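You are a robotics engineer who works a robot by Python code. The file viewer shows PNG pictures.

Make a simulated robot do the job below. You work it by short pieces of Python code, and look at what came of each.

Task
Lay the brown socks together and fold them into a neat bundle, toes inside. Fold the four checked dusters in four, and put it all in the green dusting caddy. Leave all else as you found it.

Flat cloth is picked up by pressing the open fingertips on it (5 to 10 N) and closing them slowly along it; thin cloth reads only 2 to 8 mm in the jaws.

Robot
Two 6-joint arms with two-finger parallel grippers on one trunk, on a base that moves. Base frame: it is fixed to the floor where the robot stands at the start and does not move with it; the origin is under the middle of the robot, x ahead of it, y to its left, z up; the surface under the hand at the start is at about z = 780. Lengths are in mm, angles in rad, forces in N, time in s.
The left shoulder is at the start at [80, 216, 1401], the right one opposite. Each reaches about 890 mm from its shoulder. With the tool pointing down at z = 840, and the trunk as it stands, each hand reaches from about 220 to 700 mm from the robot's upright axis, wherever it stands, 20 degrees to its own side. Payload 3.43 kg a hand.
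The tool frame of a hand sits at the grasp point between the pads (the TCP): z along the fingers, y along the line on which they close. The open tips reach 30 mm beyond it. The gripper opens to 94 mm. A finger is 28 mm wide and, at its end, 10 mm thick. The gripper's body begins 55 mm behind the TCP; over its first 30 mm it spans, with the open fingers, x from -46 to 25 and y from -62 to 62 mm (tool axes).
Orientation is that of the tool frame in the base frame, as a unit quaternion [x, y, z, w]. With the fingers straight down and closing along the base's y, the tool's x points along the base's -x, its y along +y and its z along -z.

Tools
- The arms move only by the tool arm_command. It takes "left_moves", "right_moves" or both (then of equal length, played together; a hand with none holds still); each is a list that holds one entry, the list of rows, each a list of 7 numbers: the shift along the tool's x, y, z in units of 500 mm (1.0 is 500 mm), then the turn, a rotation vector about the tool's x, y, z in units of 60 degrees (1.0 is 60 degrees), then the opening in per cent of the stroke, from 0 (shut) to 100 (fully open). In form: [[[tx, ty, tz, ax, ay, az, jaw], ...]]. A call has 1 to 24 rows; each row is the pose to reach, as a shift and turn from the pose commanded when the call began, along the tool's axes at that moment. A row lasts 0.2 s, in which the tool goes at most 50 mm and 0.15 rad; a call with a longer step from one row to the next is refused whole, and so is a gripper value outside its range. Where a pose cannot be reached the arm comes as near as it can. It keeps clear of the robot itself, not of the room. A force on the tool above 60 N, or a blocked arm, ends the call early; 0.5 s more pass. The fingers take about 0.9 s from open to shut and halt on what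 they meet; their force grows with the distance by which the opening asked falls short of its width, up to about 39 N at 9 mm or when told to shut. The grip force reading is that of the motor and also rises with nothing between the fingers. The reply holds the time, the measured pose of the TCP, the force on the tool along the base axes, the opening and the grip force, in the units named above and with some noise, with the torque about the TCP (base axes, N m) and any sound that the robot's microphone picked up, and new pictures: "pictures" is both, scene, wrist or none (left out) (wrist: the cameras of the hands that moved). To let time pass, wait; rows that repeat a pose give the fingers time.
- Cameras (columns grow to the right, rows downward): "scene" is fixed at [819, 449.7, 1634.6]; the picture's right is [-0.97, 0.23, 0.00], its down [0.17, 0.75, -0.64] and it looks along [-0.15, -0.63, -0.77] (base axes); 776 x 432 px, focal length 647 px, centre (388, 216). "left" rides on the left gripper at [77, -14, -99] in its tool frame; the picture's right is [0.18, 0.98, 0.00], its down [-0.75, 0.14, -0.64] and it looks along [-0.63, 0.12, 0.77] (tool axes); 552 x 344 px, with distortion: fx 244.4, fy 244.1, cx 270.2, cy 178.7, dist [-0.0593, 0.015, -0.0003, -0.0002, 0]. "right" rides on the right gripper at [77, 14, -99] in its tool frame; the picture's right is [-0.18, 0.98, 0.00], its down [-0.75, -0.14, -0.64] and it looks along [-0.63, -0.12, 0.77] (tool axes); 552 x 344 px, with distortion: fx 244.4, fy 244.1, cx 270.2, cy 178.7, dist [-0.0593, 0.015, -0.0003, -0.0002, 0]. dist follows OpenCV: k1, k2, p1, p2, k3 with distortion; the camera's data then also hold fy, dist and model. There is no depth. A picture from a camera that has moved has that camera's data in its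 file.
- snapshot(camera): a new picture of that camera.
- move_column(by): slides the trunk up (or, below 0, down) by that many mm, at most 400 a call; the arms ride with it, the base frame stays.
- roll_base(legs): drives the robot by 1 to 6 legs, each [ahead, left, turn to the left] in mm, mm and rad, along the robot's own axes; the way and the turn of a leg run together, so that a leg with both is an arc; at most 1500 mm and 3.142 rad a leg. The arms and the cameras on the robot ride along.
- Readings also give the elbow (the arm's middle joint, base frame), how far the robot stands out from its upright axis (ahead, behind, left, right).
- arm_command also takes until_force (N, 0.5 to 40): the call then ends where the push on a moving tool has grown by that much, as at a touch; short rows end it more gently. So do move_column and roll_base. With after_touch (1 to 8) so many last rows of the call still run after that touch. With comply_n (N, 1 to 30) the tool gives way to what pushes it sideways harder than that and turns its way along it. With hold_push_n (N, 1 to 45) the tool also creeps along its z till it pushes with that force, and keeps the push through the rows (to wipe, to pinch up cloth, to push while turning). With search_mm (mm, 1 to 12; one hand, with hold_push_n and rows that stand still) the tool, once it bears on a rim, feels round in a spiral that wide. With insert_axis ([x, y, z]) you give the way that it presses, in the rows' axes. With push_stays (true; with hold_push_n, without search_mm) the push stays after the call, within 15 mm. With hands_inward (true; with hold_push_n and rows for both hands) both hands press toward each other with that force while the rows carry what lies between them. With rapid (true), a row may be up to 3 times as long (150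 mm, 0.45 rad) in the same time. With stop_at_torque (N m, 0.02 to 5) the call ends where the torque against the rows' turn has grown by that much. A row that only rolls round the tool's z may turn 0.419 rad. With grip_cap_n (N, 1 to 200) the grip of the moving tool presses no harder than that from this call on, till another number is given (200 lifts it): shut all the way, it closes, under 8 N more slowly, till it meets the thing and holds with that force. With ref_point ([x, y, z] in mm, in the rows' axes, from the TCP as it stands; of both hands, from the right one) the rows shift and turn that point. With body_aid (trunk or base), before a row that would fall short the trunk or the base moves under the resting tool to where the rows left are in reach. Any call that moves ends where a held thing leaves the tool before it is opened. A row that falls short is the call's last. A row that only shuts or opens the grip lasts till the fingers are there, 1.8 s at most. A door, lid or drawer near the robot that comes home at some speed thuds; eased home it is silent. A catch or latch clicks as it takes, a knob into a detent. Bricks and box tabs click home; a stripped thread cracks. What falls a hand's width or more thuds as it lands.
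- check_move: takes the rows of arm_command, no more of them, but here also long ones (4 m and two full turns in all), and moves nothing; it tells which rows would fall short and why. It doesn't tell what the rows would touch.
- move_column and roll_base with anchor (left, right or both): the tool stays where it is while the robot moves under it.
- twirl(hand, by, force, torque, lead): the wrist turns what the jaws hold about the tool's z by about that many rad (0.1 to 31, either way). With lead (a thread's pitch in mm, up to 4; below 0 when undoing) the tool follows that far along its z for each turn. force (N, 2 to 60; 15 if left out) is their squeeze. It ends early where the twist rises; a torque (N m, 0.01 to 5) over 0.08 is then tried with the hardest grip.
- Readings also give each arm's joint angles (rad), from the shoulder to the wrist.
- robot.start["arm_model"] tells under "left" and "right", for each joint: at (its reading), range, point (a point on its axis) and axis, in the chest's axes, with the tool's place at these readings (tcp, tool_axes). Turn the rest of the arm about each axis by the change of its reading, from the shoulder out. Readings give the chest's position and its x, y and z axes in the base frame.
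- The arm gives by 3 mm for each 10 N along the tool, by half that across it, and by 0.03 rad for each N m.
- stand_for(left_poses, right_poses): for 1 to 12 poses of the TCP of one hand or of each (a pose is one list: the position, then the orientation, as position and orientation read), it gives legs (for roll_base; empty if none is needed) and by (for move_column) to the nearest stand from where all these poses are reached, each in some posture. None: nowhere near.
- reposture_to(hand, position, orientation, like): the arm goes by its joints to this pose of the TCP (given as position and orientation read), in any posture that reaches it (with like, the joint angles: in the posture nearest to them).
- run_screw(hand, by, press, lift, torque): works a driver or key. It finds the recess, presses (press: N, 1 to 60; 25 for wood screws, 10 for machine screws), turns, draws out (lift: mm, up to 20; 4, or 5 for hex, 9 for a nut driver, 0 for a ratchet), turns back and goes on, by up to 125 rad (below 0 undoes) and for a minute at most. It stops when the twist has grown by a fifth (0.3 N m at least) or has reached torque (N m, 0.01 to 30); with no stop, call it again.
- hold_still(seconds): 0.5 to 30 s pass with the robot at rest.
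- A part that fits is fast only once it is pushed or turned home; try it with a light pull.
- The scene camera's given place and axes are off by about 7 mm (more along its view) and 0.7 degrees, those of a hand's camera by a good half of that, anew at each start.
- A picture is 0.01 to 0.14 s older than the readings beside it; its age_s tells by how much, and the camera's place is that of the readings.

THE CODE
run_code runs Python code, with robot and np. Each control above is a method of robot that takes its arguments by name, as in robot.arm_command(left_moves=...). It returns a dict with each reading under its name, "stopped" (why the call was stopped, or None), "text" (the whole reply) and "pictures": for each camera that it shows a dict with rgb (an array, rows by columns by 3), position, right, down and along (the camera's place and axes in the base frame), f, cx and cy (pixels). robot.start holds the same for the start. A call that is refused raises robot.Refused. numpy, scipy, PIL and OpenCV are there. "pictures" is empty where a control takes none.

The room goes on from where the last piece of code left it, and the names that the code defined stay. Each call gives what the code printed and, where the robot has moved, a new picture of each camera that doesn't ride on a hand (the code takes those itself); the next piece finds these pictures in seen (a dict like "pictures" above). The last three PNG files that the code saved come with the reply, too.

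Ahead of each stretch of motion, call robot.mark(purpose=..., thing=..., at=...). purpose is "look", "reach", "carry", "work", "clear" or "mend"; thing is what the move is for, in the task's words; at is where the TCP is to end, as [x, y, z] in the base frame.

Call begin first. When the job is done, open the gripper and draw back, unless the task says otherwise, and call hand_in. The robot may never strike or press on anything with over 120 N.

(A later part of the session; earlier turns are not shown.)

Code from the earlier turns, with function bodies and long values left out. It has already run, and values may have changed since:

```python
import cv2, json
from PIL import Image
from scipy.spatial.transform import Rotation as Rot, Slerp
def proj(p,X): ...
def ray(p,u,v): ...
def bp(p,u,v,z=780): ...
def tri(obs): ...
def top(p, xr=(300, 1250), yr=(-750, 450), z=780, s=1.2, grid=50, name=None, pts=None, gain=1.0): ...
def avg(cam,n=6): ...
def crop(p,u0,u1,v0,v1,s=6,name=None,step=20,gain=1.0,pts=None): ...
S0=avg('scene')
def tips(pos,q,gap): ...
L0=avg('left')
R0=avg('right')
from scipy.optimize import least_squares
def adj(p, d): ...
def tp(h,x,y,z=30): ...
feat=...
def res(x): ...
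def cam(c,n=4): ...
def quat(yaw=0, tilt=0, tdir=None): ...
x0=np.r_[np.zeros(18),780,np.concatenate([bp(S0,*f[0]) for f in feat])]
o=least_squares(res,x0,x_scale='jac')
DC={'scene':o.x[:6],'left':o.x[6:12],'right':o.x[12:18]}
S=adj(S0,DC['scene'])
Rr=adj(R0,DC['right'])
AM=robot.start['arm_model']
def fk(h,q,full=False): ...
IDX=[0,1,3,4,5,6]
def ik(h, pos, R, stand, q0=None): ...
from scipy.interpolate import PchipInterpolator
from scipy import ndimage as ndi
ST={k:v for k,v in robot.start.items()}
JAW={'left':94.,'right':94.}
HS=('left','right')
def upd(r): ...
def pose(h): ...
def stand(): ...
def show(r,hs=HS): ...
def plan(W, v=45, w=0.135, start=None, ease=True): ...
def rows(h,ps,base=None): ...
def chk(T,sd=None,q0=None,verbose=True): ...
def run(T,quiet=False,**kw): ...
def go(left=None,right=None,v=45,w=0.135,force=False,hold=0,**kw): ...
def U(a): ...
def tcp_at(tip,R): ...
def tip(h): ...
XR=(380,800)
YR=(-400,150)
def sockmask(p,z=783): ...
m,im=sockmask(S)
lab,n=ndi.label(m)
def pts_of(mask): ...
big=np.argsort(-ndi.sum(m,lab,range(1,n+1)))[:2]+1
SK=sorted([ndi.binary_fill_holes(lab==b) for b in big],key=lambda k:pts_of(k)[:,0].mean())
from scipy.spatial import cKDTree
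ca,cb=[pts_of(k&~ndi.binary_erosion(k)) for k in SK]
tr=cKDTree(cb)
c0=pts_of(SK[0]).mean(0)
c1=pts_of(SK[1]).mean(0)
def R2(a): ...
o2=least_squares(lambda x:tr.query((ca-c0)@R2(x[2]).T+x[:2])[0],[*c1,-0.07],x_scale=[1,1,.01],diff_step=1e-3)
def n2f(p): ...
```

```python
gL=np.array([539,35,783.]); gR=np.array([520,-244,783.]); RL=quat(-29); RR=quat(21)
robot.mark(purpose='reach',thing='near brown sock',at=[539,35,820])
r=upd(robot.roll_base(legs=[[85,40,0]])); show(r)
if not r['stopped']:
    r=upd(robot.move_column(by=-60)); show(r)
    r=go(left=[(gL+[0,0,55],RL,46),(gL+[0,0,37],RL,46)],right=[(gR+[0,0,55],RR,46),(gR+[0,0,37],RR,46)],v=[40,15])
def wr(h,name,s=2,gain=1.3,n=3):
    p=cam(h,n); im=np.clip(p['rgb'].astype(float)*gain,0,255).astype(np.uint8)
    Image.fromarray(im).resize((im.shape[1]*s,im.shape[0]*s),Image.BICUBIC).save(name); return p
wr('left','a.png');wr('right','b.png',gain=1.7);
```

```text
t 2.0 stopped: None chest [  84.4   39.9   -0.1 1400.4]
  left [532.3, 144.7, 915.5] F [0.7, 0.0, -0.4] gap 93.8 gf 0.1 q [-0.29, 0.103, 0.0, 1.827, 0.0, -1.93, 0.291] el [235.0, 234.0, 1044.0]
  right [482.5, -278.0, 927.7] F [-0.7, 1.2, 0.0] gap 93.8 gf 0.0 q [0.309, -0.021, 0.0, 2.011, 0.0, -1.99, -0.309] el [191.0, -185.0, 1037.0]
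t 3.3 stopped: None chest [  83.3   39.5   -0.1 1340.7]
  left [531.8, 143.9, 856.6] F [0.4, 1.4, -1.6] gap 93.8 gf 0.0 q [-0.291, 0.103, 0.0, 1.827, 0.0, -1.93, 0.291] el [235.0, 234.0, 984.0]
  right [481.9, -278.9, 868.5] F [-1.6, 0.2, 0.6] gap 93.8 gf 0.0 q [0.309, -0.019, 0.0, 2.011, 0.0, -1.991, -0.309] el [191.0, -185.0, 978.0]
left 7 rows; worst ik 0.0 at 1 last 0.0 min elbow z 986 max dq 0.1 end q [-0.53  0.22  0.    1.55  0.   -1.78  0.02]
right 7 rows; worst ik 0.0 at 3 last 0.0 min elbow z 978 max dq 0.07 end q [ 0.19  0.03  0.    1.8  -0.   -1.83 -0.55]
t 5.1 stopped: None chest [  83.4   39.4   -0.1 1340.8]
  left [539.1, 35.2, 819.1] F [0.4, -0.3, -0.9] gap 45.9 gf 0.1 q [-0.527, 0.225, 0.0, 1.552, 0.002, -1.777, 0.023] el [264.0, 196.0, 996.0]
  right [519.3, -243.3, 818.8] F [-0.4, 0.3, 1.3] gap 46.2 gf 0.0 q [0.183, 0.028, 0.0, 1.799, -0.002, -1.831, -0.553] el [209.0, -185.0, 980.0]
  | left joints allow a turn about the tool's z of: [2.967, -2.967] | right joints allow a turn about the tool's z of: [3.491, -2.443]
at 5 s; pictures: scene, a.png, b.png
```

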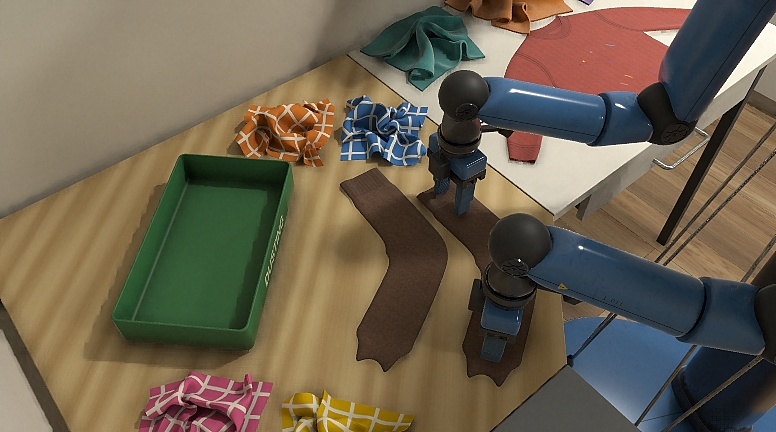

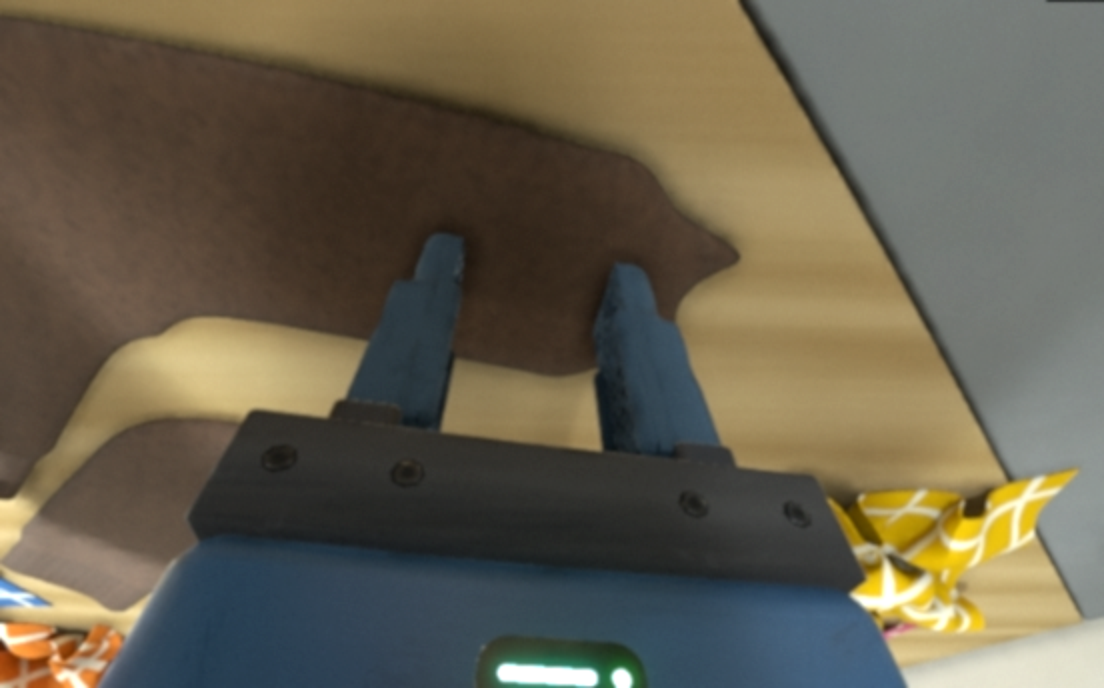

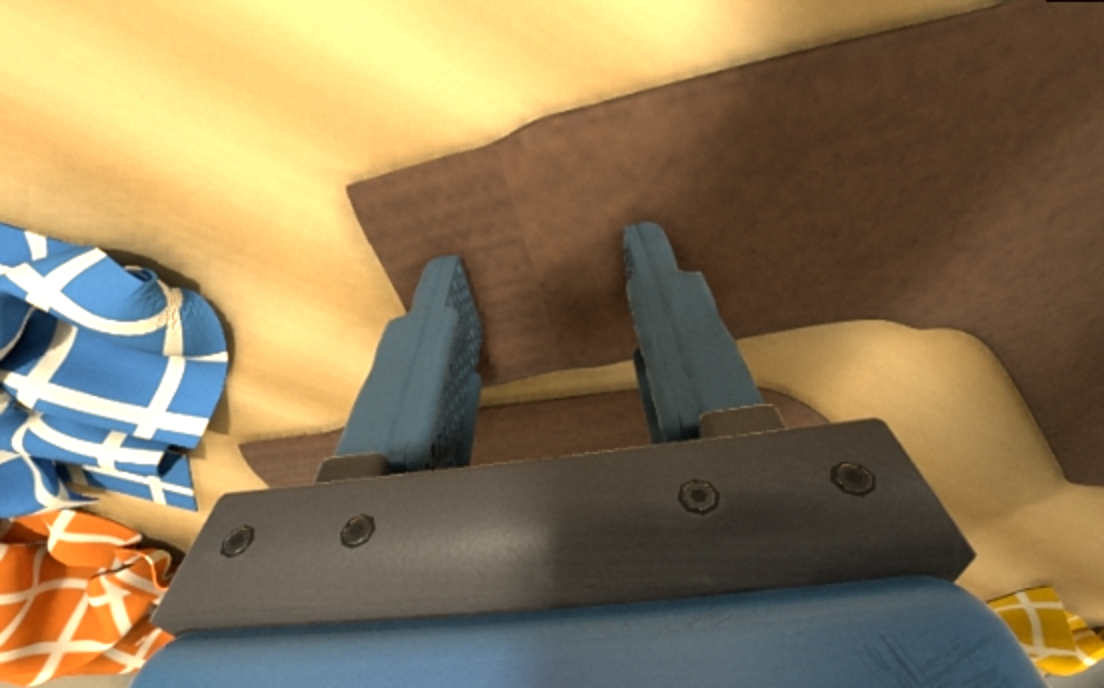

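```python
def press(hs,f=7,n=5):
    r=upd(robot.arm_command(**{h+'_moves':[[[0,0,0,0,0,0,JAW[h]/94*100]]*n] for h in hs},hold_push_n=f)); show(r,hs); return r
def squeeze(shift,f=7,n=8,to=0,still=3,pre=0):
    # shift: hand -> base-frame shift while the jaws go to 'to'
    A={}
    for h,s in shift.items():
        p,R=pose(h); sl=R.inv().apply(s); j0=JAW[h]
        rr=[[0,0,0,0,0,0,j0/94*100]]*pre
        for i in list(range(1,n+1))+[n]*still:
            a=i/n; rr.append([*map(float,sl*a/500),0,0,0,(j0+(to-j0)*a)/94*100])
        A[h+'_moves']=[rr]; JAW[h]=to
    r=upd(robot.arm_command(**A,**({'hold_push_n':f} if f else {}))); show(r,list(shift)); return r
robot.mark(purpose='work',thing='near brown sock',at=[530,19,812])
r=press(HS,7,6)
if all(r[h+'_wrist_force'][2]>3.5 for h in HS):
    r=squeeze({'left':-18*U(61),'right':18*U(111)})
wr('left','a.png');wr('right','b.png',gain=1.3);
```

```text
t 6.4 stopped: None chest [  82.    40.    -0.1 1341. ]
  left [538.8, 35.4, 812.2] F [-1.0, 1.2, 7.9] gap 45.9 gf 0.1 q [-0.527, 0.223, 0.0, 1.529, 0.002, -1.752, 0.024] el [264.0, 196.0, 996.0]
  right [519.7, -243.3, 812.4] F [0.4, 0.5, 8.0] gap 46.2 gf 0.0 q [0.183, 0.026, 0.0, 1.778, -0.002, -1.803, -0.553] el [208.0, -185.0, 980.0]
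  | left joints allow a turn about the tool's z of: [2.967, -2.967] | right joints allow a turn about the tool's z of: [3.491, -2.443]
t 8.9 stopped: None chest [  82.4   39.9   -0.1 1340.8]
  left [530.3, 19.4, 812.3] F [0.9, 2.2, 6.7] gap 3.4 gf 37.0 q [-0.569, 0.225, 0.0, 1.529, -0.002, -1.751, 0.063] el [262.0, 192.0, 996.0]
  right [513.4, -227.1, 812.4] F [-1.2, -2.5, 7.7] gap 6.8 gf 3.9 q [0.141, -0.002, 0.0, 1.81, -0.003, -1.803, -0.51] el [199.0, -181.0, 978.0]
  | left joints allow a turn about the tool's z of: [2.967, -2.793] | right joints allow a turn about the tool's z of: [3.491, -2.443]
at 9 s; pictures: scene, a.png, b.png
```

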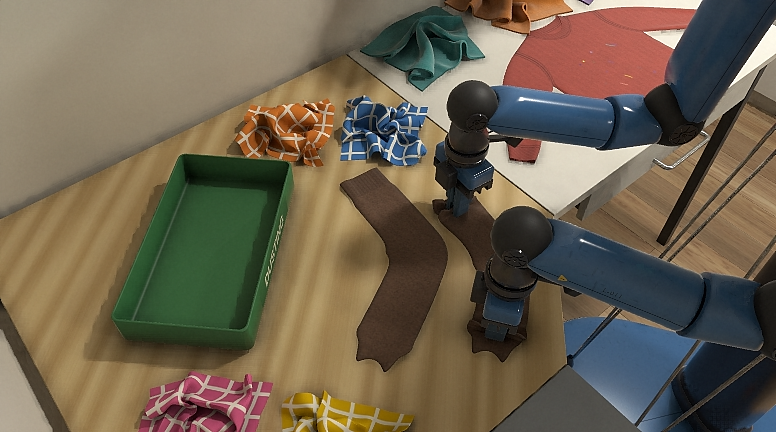

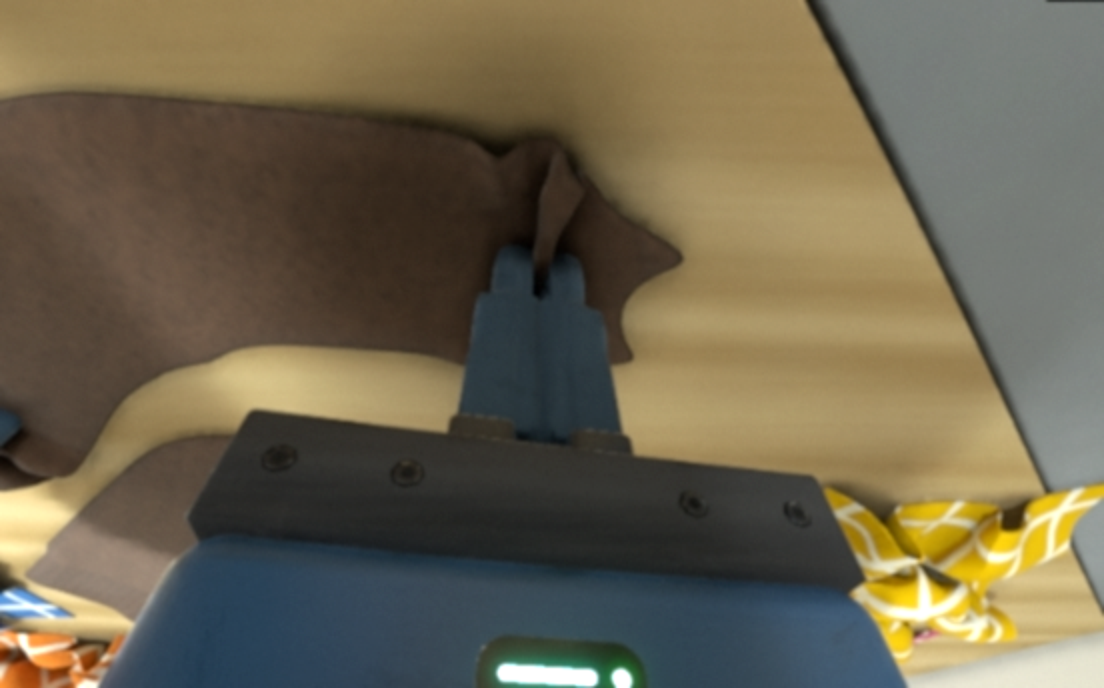

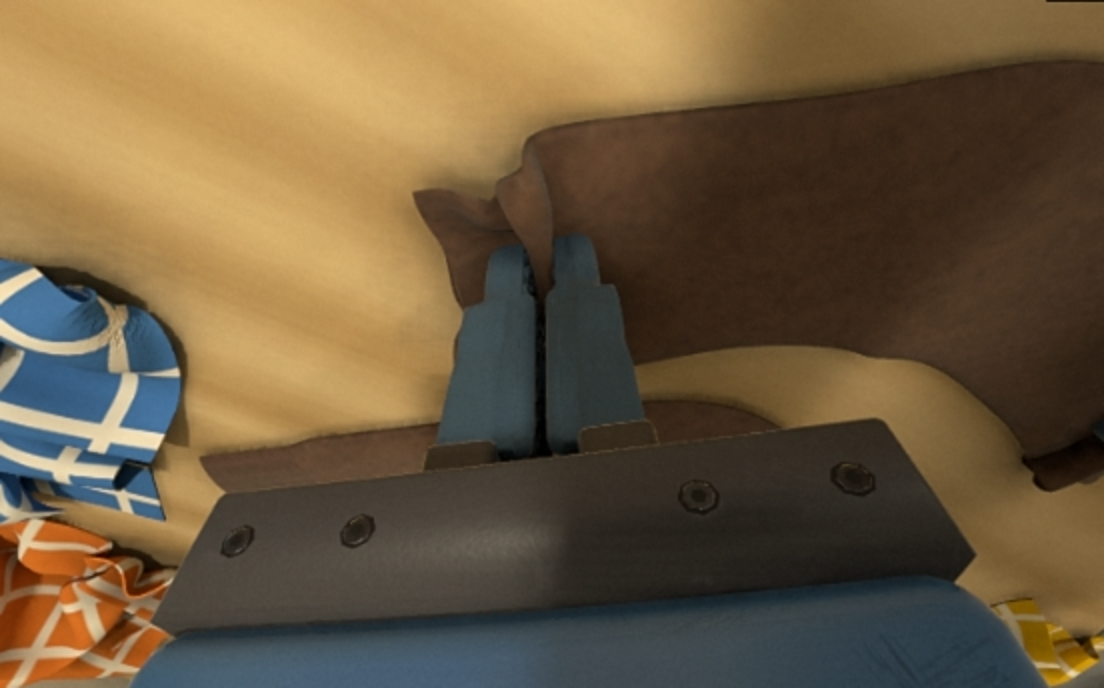

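```python
r=upd(robot.snapshot(camera='scene')); print(r['right_finger_gap'],r['right_gripper_force'])
tL,tR=tip('left'),tip('right'); RL=pose('left')[1]; RR=pose('right')[1]
fL,fR=n2f(tL),n2f(tR); dR=Rot.from_rotvec([0,0,o2.x[2]])
ax=(fL-fR);ax[2]=0;ax/=np.linalg.norm(ax); fw=np.array([ax[1],-ax[0],0]); print(fL,fR,fw)
def tl(R,a): return Rot.from_rotvec(-np.radians(a)*ax)*R
def wp(t,R,j=None): return (tcp_at(t,R),R,j)
Z=np.array([0,0,1.])
robot.mark(purpose='carry',thing='near brown sock',at=list(map(float,fL-95*fw+145*Z)))
r=go(left=[wp(tL+45*Z-12*fw,tl(RL,15)),wp(tL+120*Z-5*fw,tl(RL,42)),wp(fL-100*fw+130*Z,tl(dR*RL,50))],
     right=[wp(tR+45*Z-12*fw,tl(RR,15)),wp(tR+120*Z-5*fw,tl(RR,42)),wp(fR-100*fw+130*Z,tl(dR*RR,50))],v=25,w=0.11)
wr('left','a.png');wr('right','b.png',gain=1.3);
```

```text
Traceback (most recent call last):
  File "code12", line 2, in <module>
    r=upd(robot.snapshot(camera='scene')); print(r['right_finger_gap'],r['right_gripper_force'])
                                                 ~^^^^^^^^^^^^^^^^^^^^
KeyError: 'right_finger_gap'
at 9 s; pictures: none, as the robot has not moved
```

```python
tL,tR=tip('left'),tip('right'); RL=pose('left')[1]; RR=pose('right')[1]
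fL,fR=n2f(tL),n2f(tR); dR=Rot.from_rotvec([0,0,o2.x[2]])
ax=(fL-fR);ax[2]=0;ax/=np.linalg.norm(ax); fw=np.array([ax[1],-ax[0],0]); print(fL,fR,fw)
def tl(R,a): return Rot.from_rotvec(-np.radians(a)*ax)*R
def wp(t,R,j=None): return (tcp_at(t,R),R,j)
Z=np.array([0,0,1.])
robot.mark(purpose='carry',thing='near brown sock',at=list(map(float,fL-115*fw+150*Z)))
r=go(left=[wp(tL+45*Z-12*fw,tl(RL,15)),wp(tL+120*Z-5*fw,tl(RL,42)),wp(fL-100*fw+130*Z,tl(dR*RL,50))],
     right=[wp(tR+45*Z-12*fw,tl(RR,15)),wp(tR+120*Z-5*fw,tl(RR,42)),wp(fR-100*fw+130*Z,tl(dR*RR,50))],v=25,w=0.11)
wr('left','a.png');wr('right','b.png',gain=1.3);
```

```text
[676.55 -37.19 782.3 ] [ 642.13 -281.98  782.4 ] [ 0.99 -0.14  0.  ]
left 11 rows; worst ik 0.0 at 1 last 0.0 min elbow z 977 max dq 0.13 end q [-0.82  0.    0.    1.95 -0.53 -1.25  0.22]
right 11 rows; worst ik 0.0 at 6 last 0.0 min elbow z 977 max dq 0.13 end q [ 0.31 -0.38  0.    2.29  0.15 -1.05 -0.62]
t 11.6 stopped: None chest [  83.2   39.7   -0.1 1340.8]
  left [554.9, -20.1, 928.2] F [-0.2, -1.3, -2.4] gap 3.4 gf 36.8 q [-0.817, -0.002, 0.0, 1.946, -0.529, -1.243, 0.225] el [188.0, 228.0, 978.0]
  right [520.6, -264.4, 929.3] F [-0.6, 0.4, -1.4] gap 3.4 gf 38.9 q [0.311, -0.377, 0.0, 2.288, 0.147, -1.049, -0.616] el [69.0, -146.0, 990.0]
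  | left joints allow a turn about the tool's z of: [3.142, -2.793] | right joints allow a turn about the tool's z of: [3.491, -2.269]
at 12 s; pictures: scene, a.png, b.png
```

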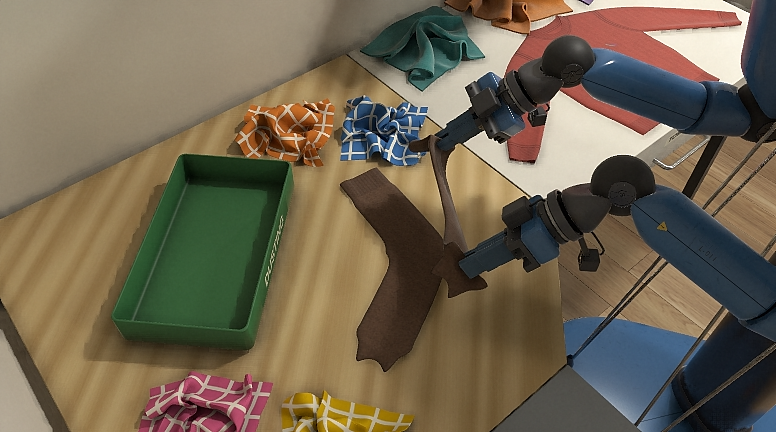

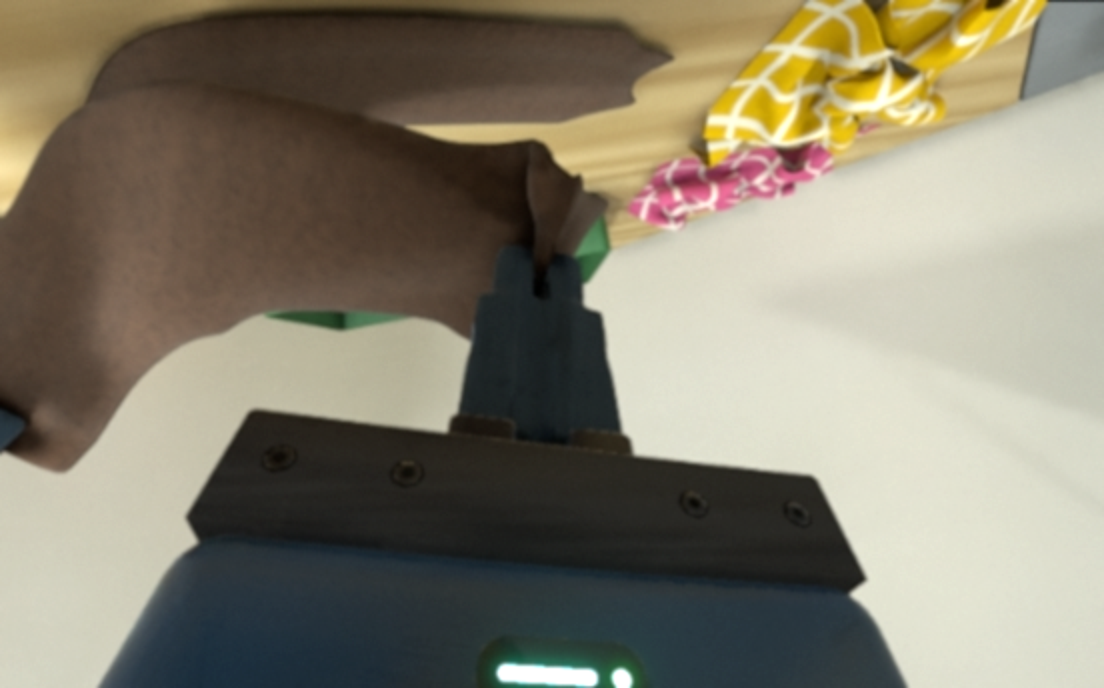

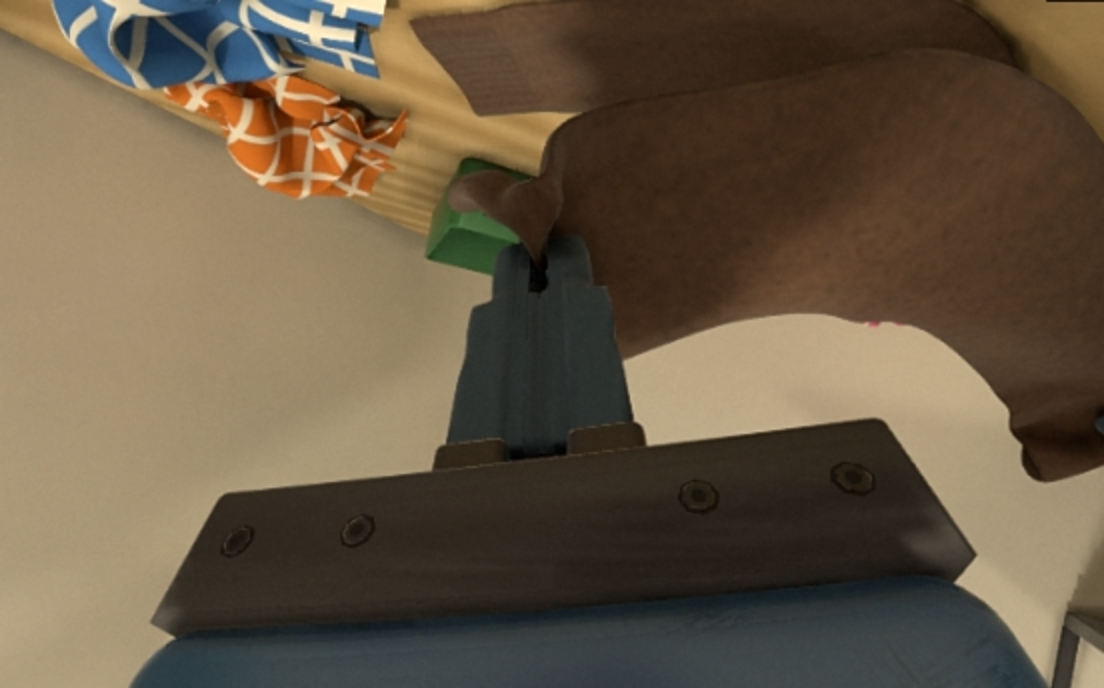

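```python
robot.mark(purpose='carry',thing='near brown sock',at=list(map(float,fL+35*Z)))
def lay(f,R): return [wp(f-95*fw+98*Z,tl(dR*R,48)),wp(f-48*fw+68*Z,tl(dR*R,28)),wp(f-12*fw+26*Z,tl(dR*R,9)),wp(f+5*Z,tl(dR*R,0))]
r=go(left=lay(fL,RL),right=lay(fR,RR),v=18,w=0.09)
wr('left','a.png');wr('right','b.png',gain=1.3);
S=cam('scene');top(S,XR,YR,z=785,s=2.4,name='top.png',gain=1.4,pts=list(n2f(q) for q in ca[::25]))
```

```text
left 12 rows; worst ik 0.0 at 9 last 0.0 min elbow z 979 max dq 0.25 end q [-0.52  0.79  0.    0.62 -0.   -1.4  -0.06]
right 12 rows; worst ik 0.0 at 2 last 0.0 min elbow z 977 max dq 0.15 end q [ 0.21  0.38  0.    1.31 -0.   -1.69 -0.51]
t 14.8 stopped: None chest [  82.6   39.8   -0.1 1340.8]
  left [676.3, -36.5, 817.6] F [0.3, 0.4, 0.0] gap 3.4 gf 37.0 q [-0.517, 0.785, 0.0, 0.623, -0.003, -1.403, -0.054] el [409.0, 115.0, 1111.0]
  right [641.8, -281.0, 818.9] F [-0.1, -0.9, 2.1] gap 3.4 gf 39.2 q [0.211, 0.384, 0.0, 1.319, -0.007, -1.698, -0.513] el [329.0, -212.0, 1019.0]
  | left joints allow a turn about the tool's z of: [2.793, -2.967] | right joints allow a turn about the tool's z of: [3.491, -2.443]
at 15 s; pictures: scene, a.png, b.png, top.png
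```

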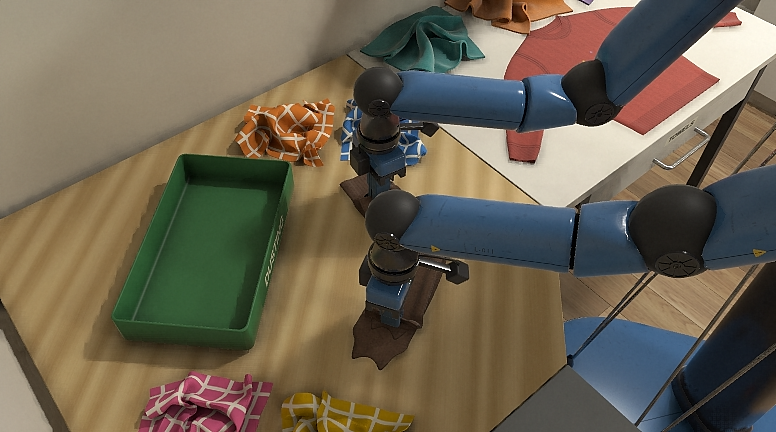

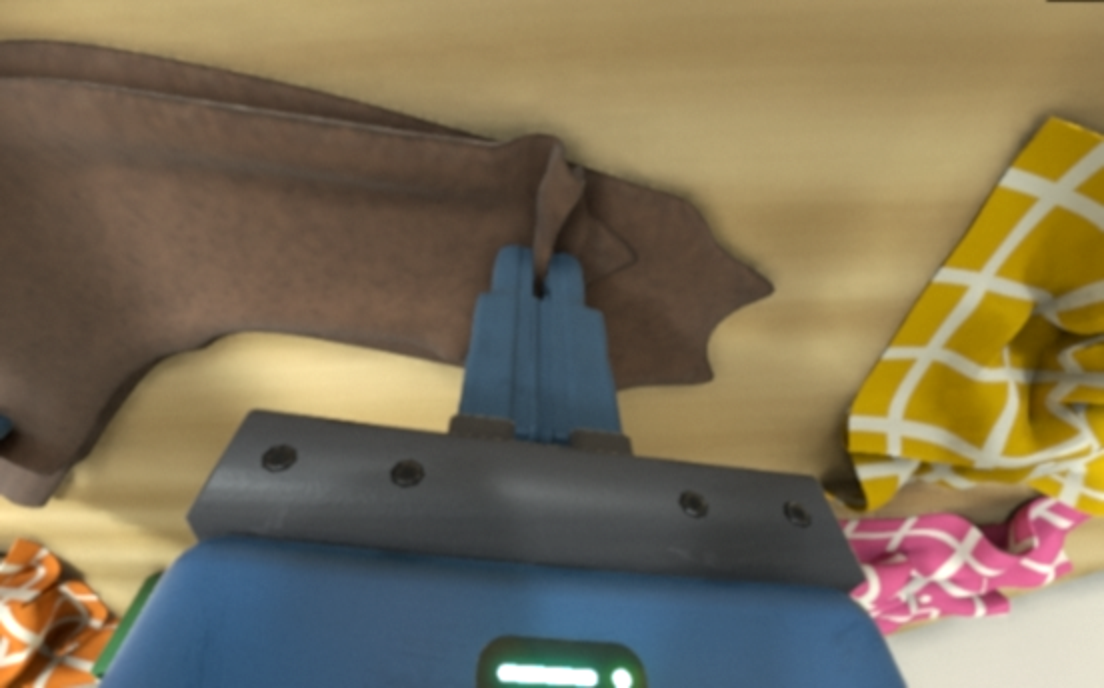

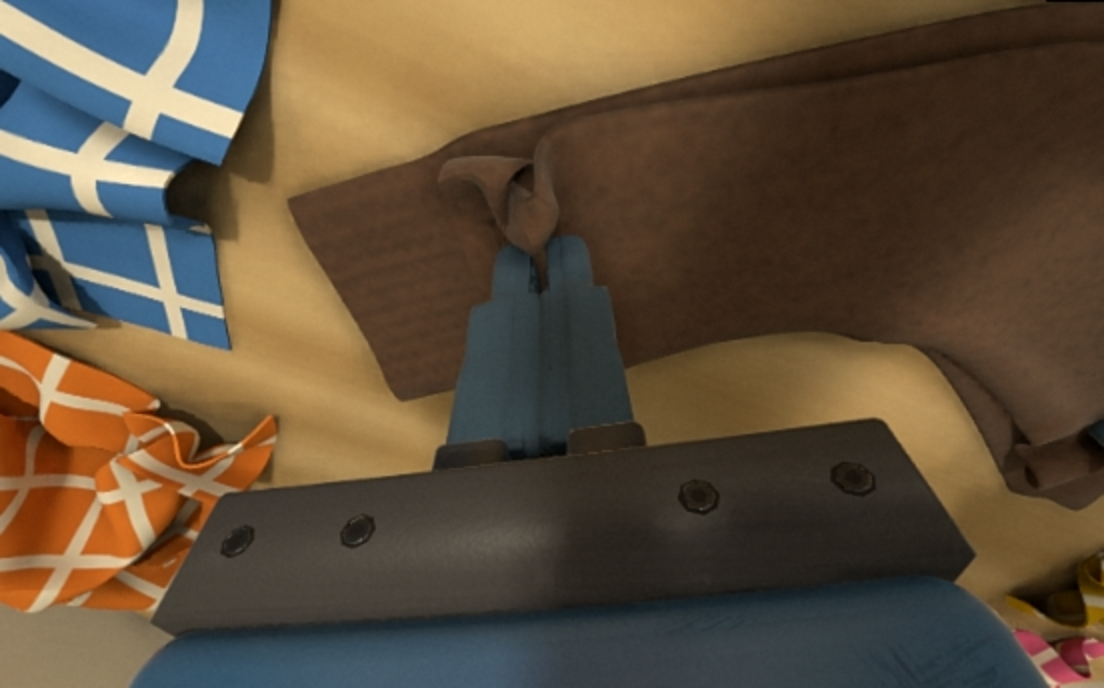

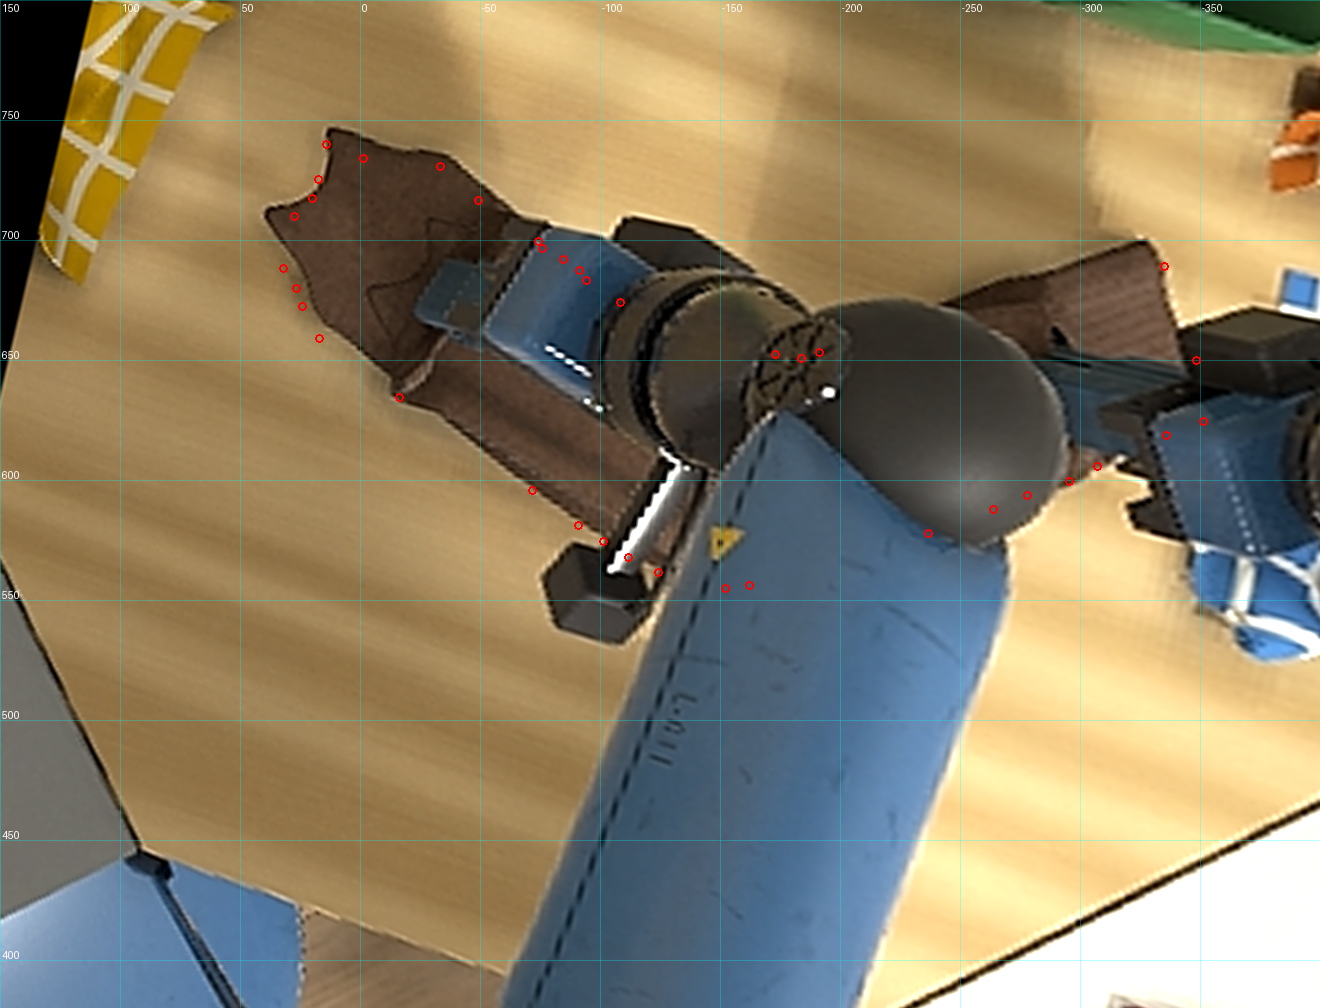

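```python
robot.mark(purpose='work',thing='brown socks',at=[686,-20,815])
r=squeeze({'left':21*U(57),'right':-21*U(107)},f=4,n=7,to=48,still=2,pre=1)
wr('left','a.png');wr('right','b.png',gain=1.3);
```

```text
t 16.9 stopped: None chest [  82.1   39.8   -0.1 1340.8]
  left [687.1, -19.5, 814.0] F [-0.6, -0.7, 3.3] gap 47.9 gf 0.6 q [-0.48, 0.803, 0.0, 0.576, 0.003, -1.374, -0.099] el [417.0, 122.0, 1116.0]
  right [647.8, -301.5, 815.5] F [-0.5, 2.0, 4.6] gap 48.6 gf 0.6 q [0.251, 0.419, 0.0, 1.251, -0.002, -1.67, -0.552] el [338.0, -221.0, 1025.0]
  | left joints allow a turn about the tool's z of: [2.793, -2.967] | right joints allow a turn about the tool's z of: [3.491, -2.443]
at 17 s; pictures: scene, a.png, b.png
```

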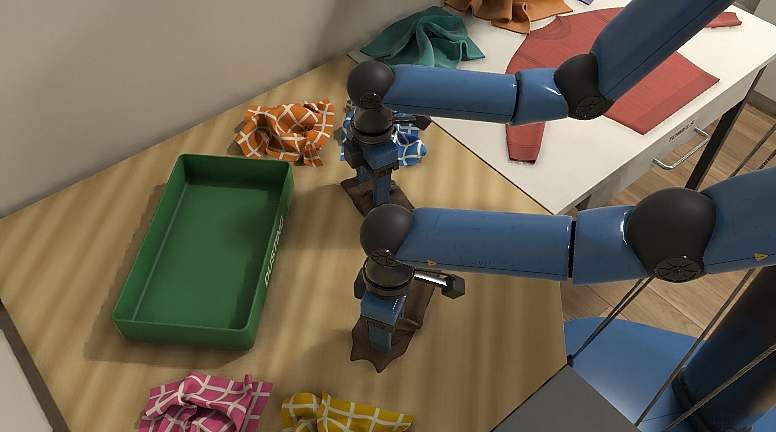

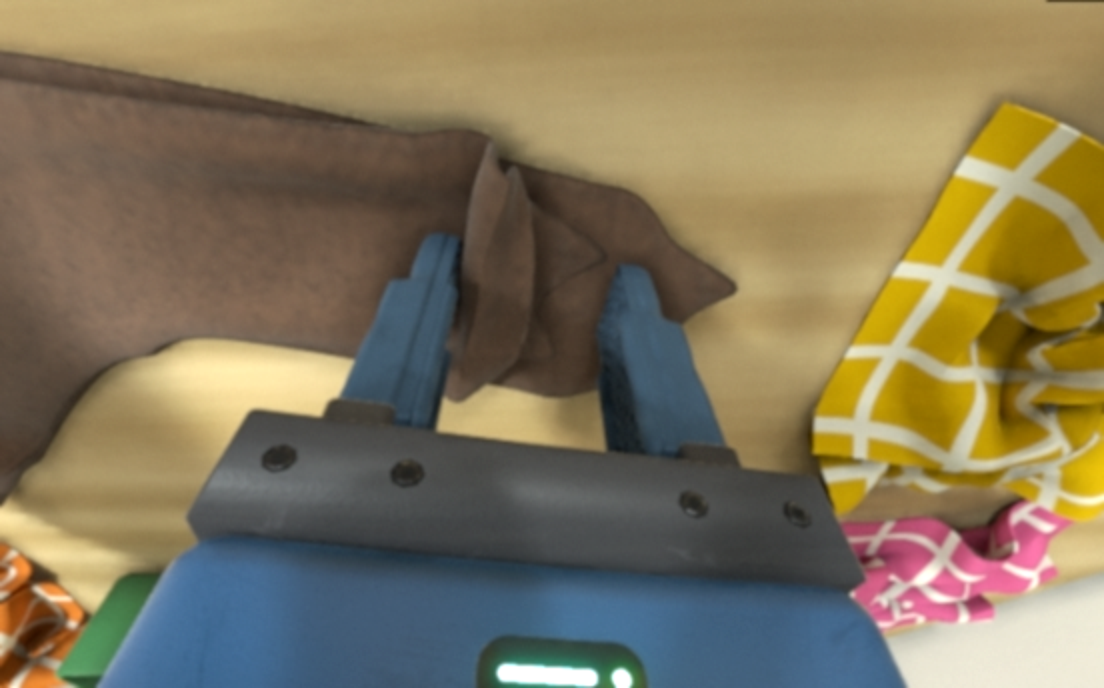

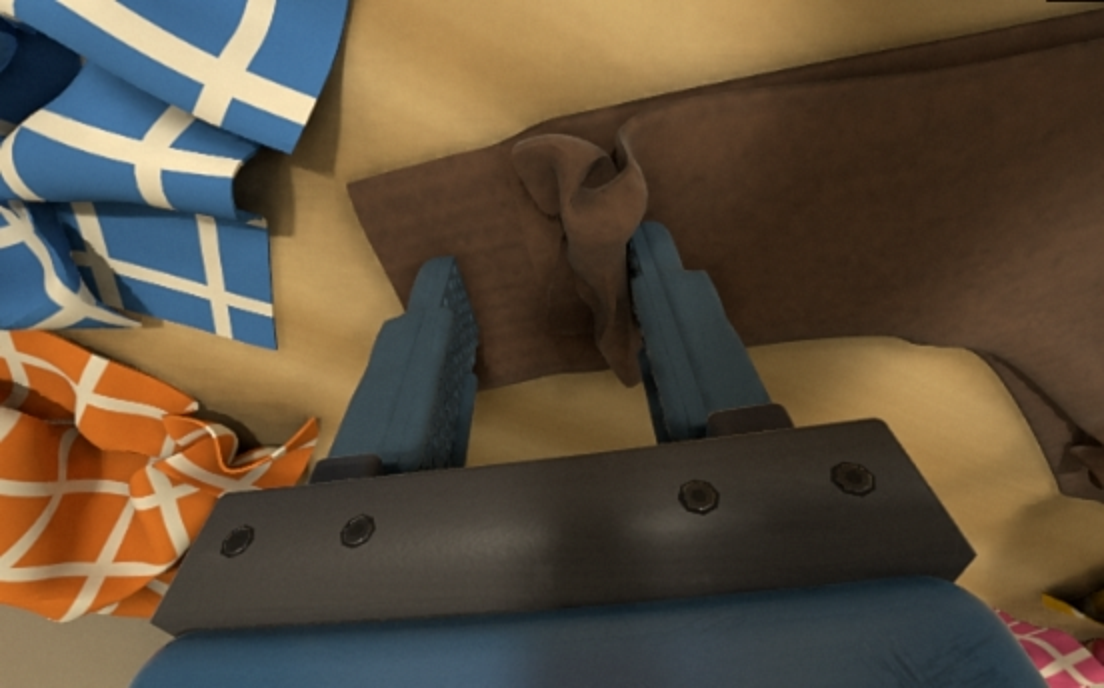

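```python
Lp=cam('left',6);Rp=cam('right',6);S=cam('scene',6)
def stretch(p,lo=10,hi=140):
    q=dict(p);q['rgb']=np.clip((p['rgb'].astype(float)-lo)/(hi-lo)*255,0,255).astype(np.uint8);return q
crop(stretch(Lp),180,390,40,220,s=5,name='a.png',step=0)
crop(stretch(Rp,5,110),160,370,40,220,s=5,name='b.png',step=0)
crop(stretch(S,10,130),330,460,150,385,s=5,name='c.png',step=0)
```

```text
at 17 s; pictures: a.png, b.png, c.png
```

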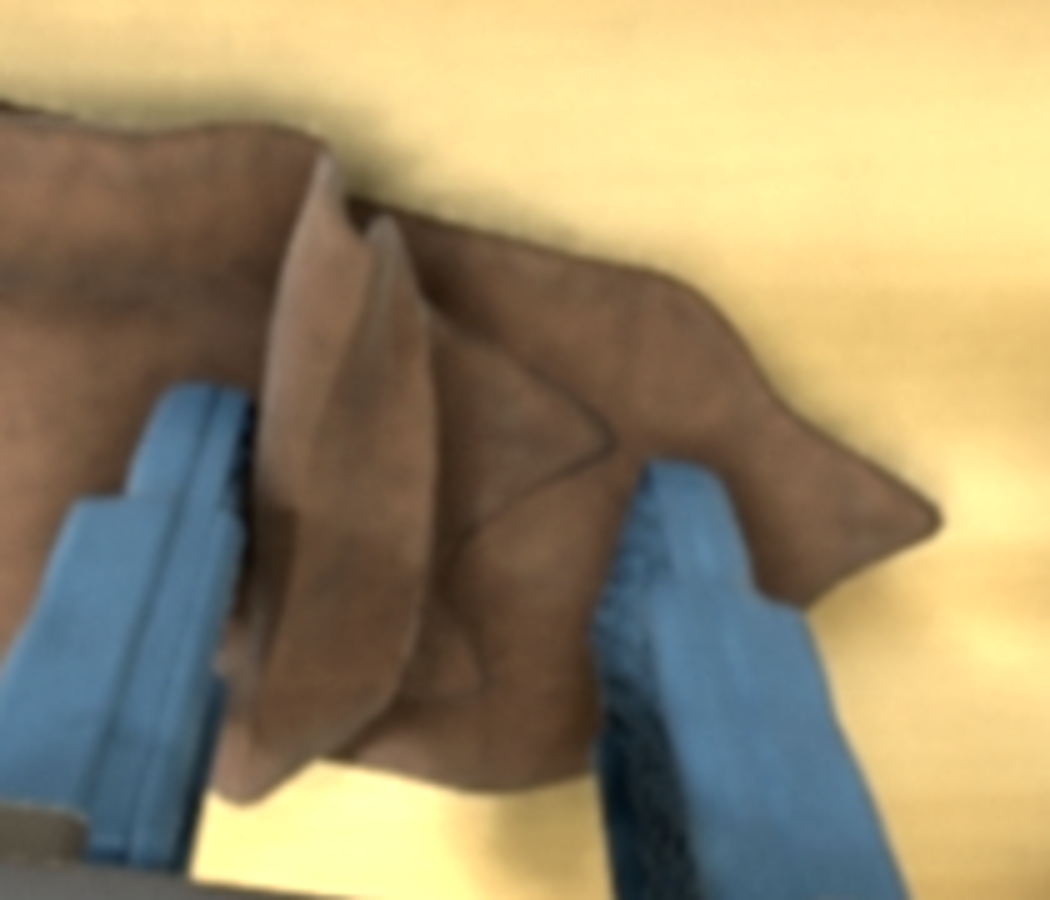

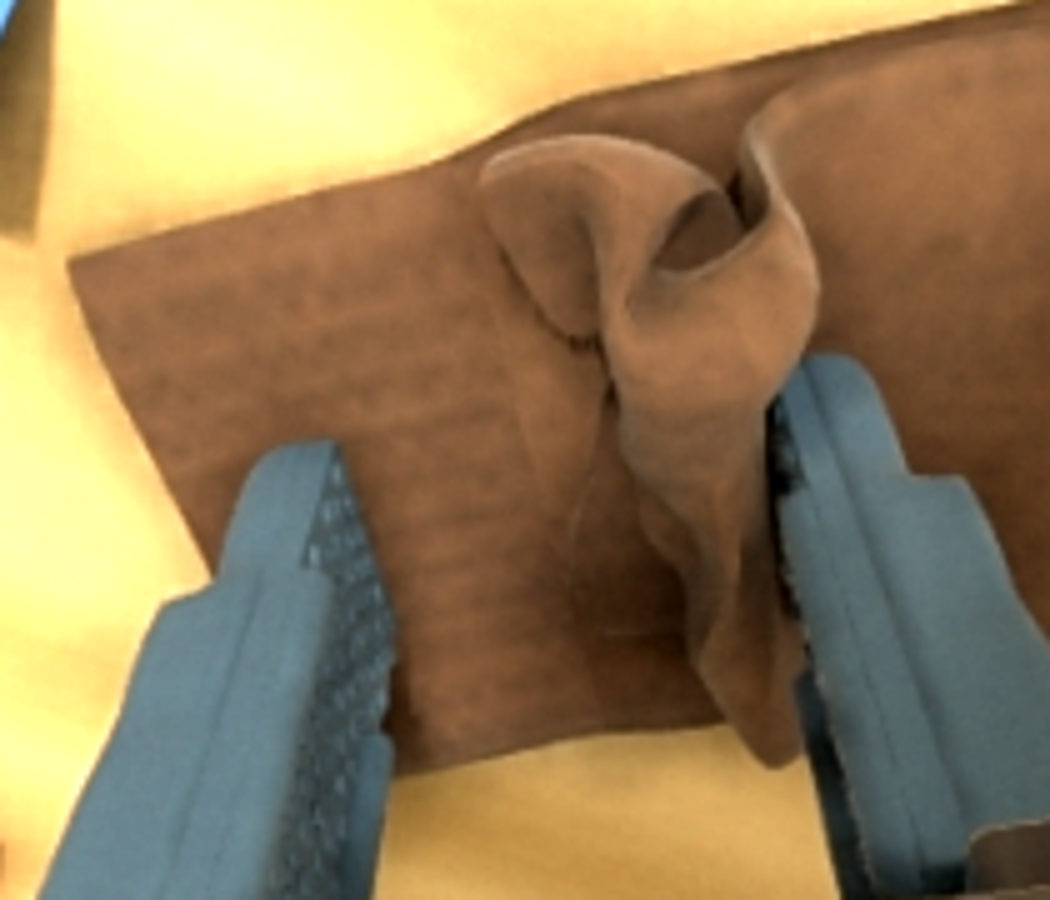

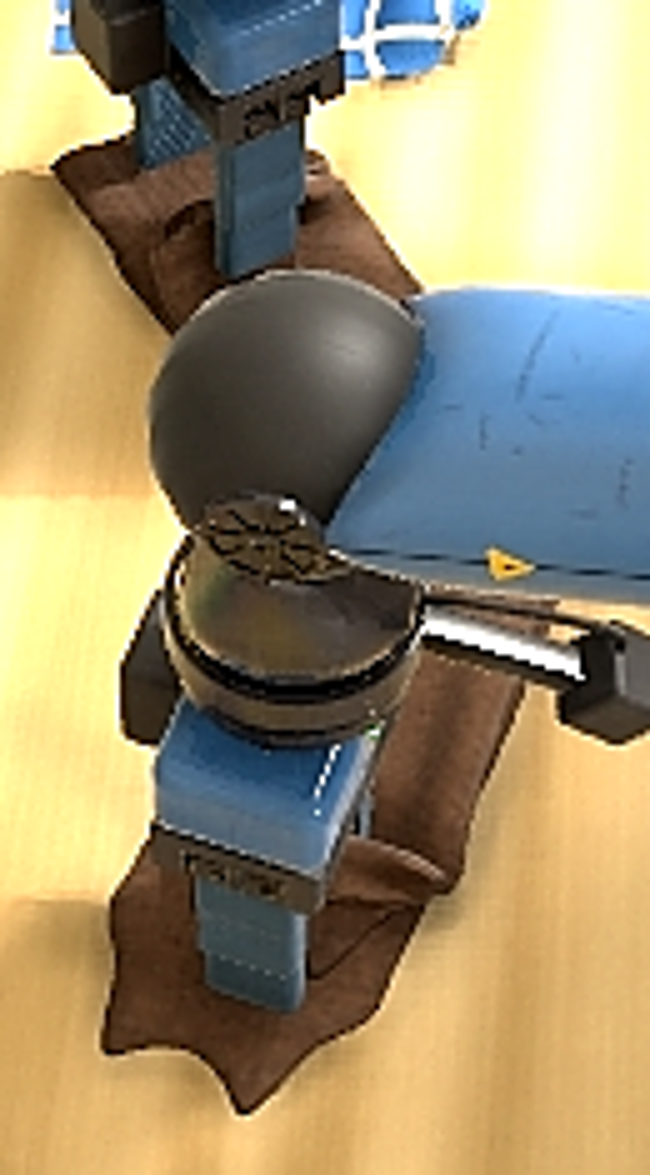

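```python
crop(S,100,310,140,365,s=5,name='a.png',gain=1.5)
rim=[(180,154),(294,161),(250,331.5),(111,319)]
for z in (840,850,860,870):
    c=np.array([bp(S,u,v,z) for u,v in rim]); print(z,c[:,:2].round().tolist(),[round(np.linalg.norm(c[i]-c[(i+1)%4])) for i in range(4)])
print(bp(S,125,342),bp(S,254,350),bp(S,188,181,783),bp(S,281,188,783))
```

```text
840 [[962.0, -406.0], [773.0, -347.0], [881.0, -30.0], [1068.0, -94.0]] [198, 334, 197, 330]
850 [[961.0, -395.0], [774.0, -337.0], [880.0, -24.0], [1064.0, -87.0]] [196, 330, 195, 325]
860 [[959.0, -384.0], [774.0, -326.0], [879.0, -18.0], [1061.0, -80.0]] [193, 326, 192, 321]
870 [[957.0, -374.0], [775.0, -316.0], [878.0, -12.0], [1058.0, -73.0]] [191, 321, 190, 317]
[1065.59  -90.26  780.  ] [883.04 -34.59 780.  ] [ 961.58 -395.13  783.  ] [ 802.48 -342.11  783.  ]
at 17 s; pictures: a.png
```

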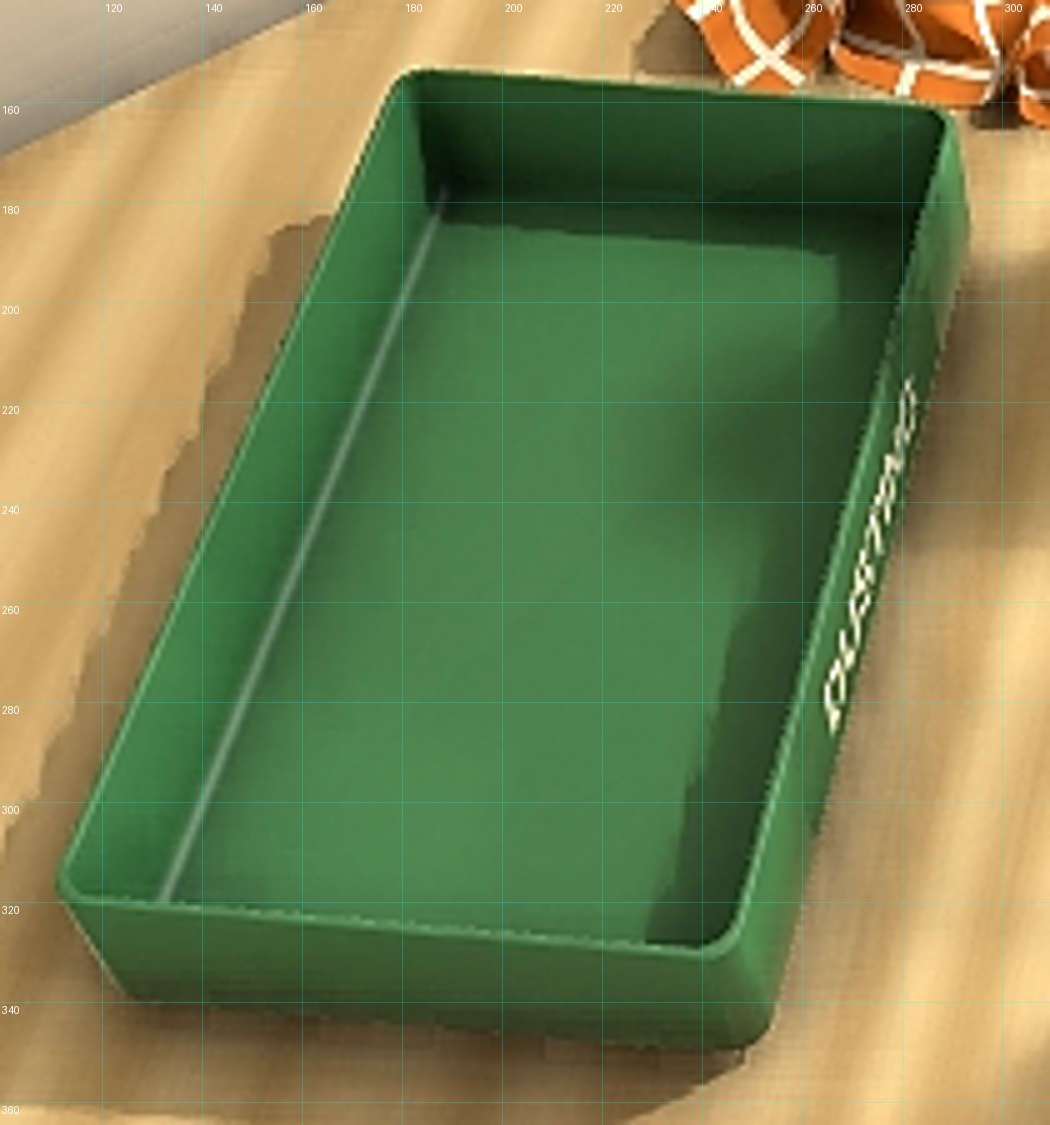

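```python
Cc=np.array([922,-217,782.]); CA=U(71.5); CB=U(-18.5)
def cad(a,b,h=0): return Cc+a*CA+b*CB+h*Z
pl,Rl=pose('left');pr,Rr_=pose('right')
robot.mark(purpose='clear',thing='brown socks',at=[560,-310,900])
r=go(left=[(pl+40*Z,None,None),([520,150,920],quat(-15,10),None)],right=[(pr+40*Z,None,None),([555,-312,895],quat(-25),50)],v=[25,45])
robot.mark(purpose='reach',thing='brown socks',at=[627,-127,821])
r=upd(robot.roll_base(legs=[[0,0,np.radians(22)]])); show(r)
S=cam('scene');top(stretch(S,10,170),XR,YR,z=785,s=2.4,name='top.png',pts=[(627,-127)])
wr('right','b.png');wr('left','a.png');
```

```text
left 10 rows; worst ik 0.0 at 2 last 0.0 min elbow z 980 max dq 0.23 end q [-0.29  0.04  0.    2.11 -0.01 -1.97  0.02]
right 10 rows; worst ik 6.6 at 9 last 6.6 min elbow z 993 max dq 0.12 end q [ 0.33  0.2   0.    1.81 -0.   -1.99  0.1 ]
Traceback (most recent call last):
  File "code18", line 6, in <module>
    r=go(left=[(pl+40*Z,None,None),([520,150,920],quat(-15,10),None)],right=[(pr+40*Z,None,None),([555,-312,895],quat(-25),50)],v=[25,45])
  File "code9", line 70, in go
    if not ok and not force: raise RuntimeError('out of reach')
                             ^^^^^^^^^^^^^^^^^^^^^^^^^^^^^^^^^^
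RuntimeError: out of reach
at 17 s; pictures: none, as the robot has not moved
```

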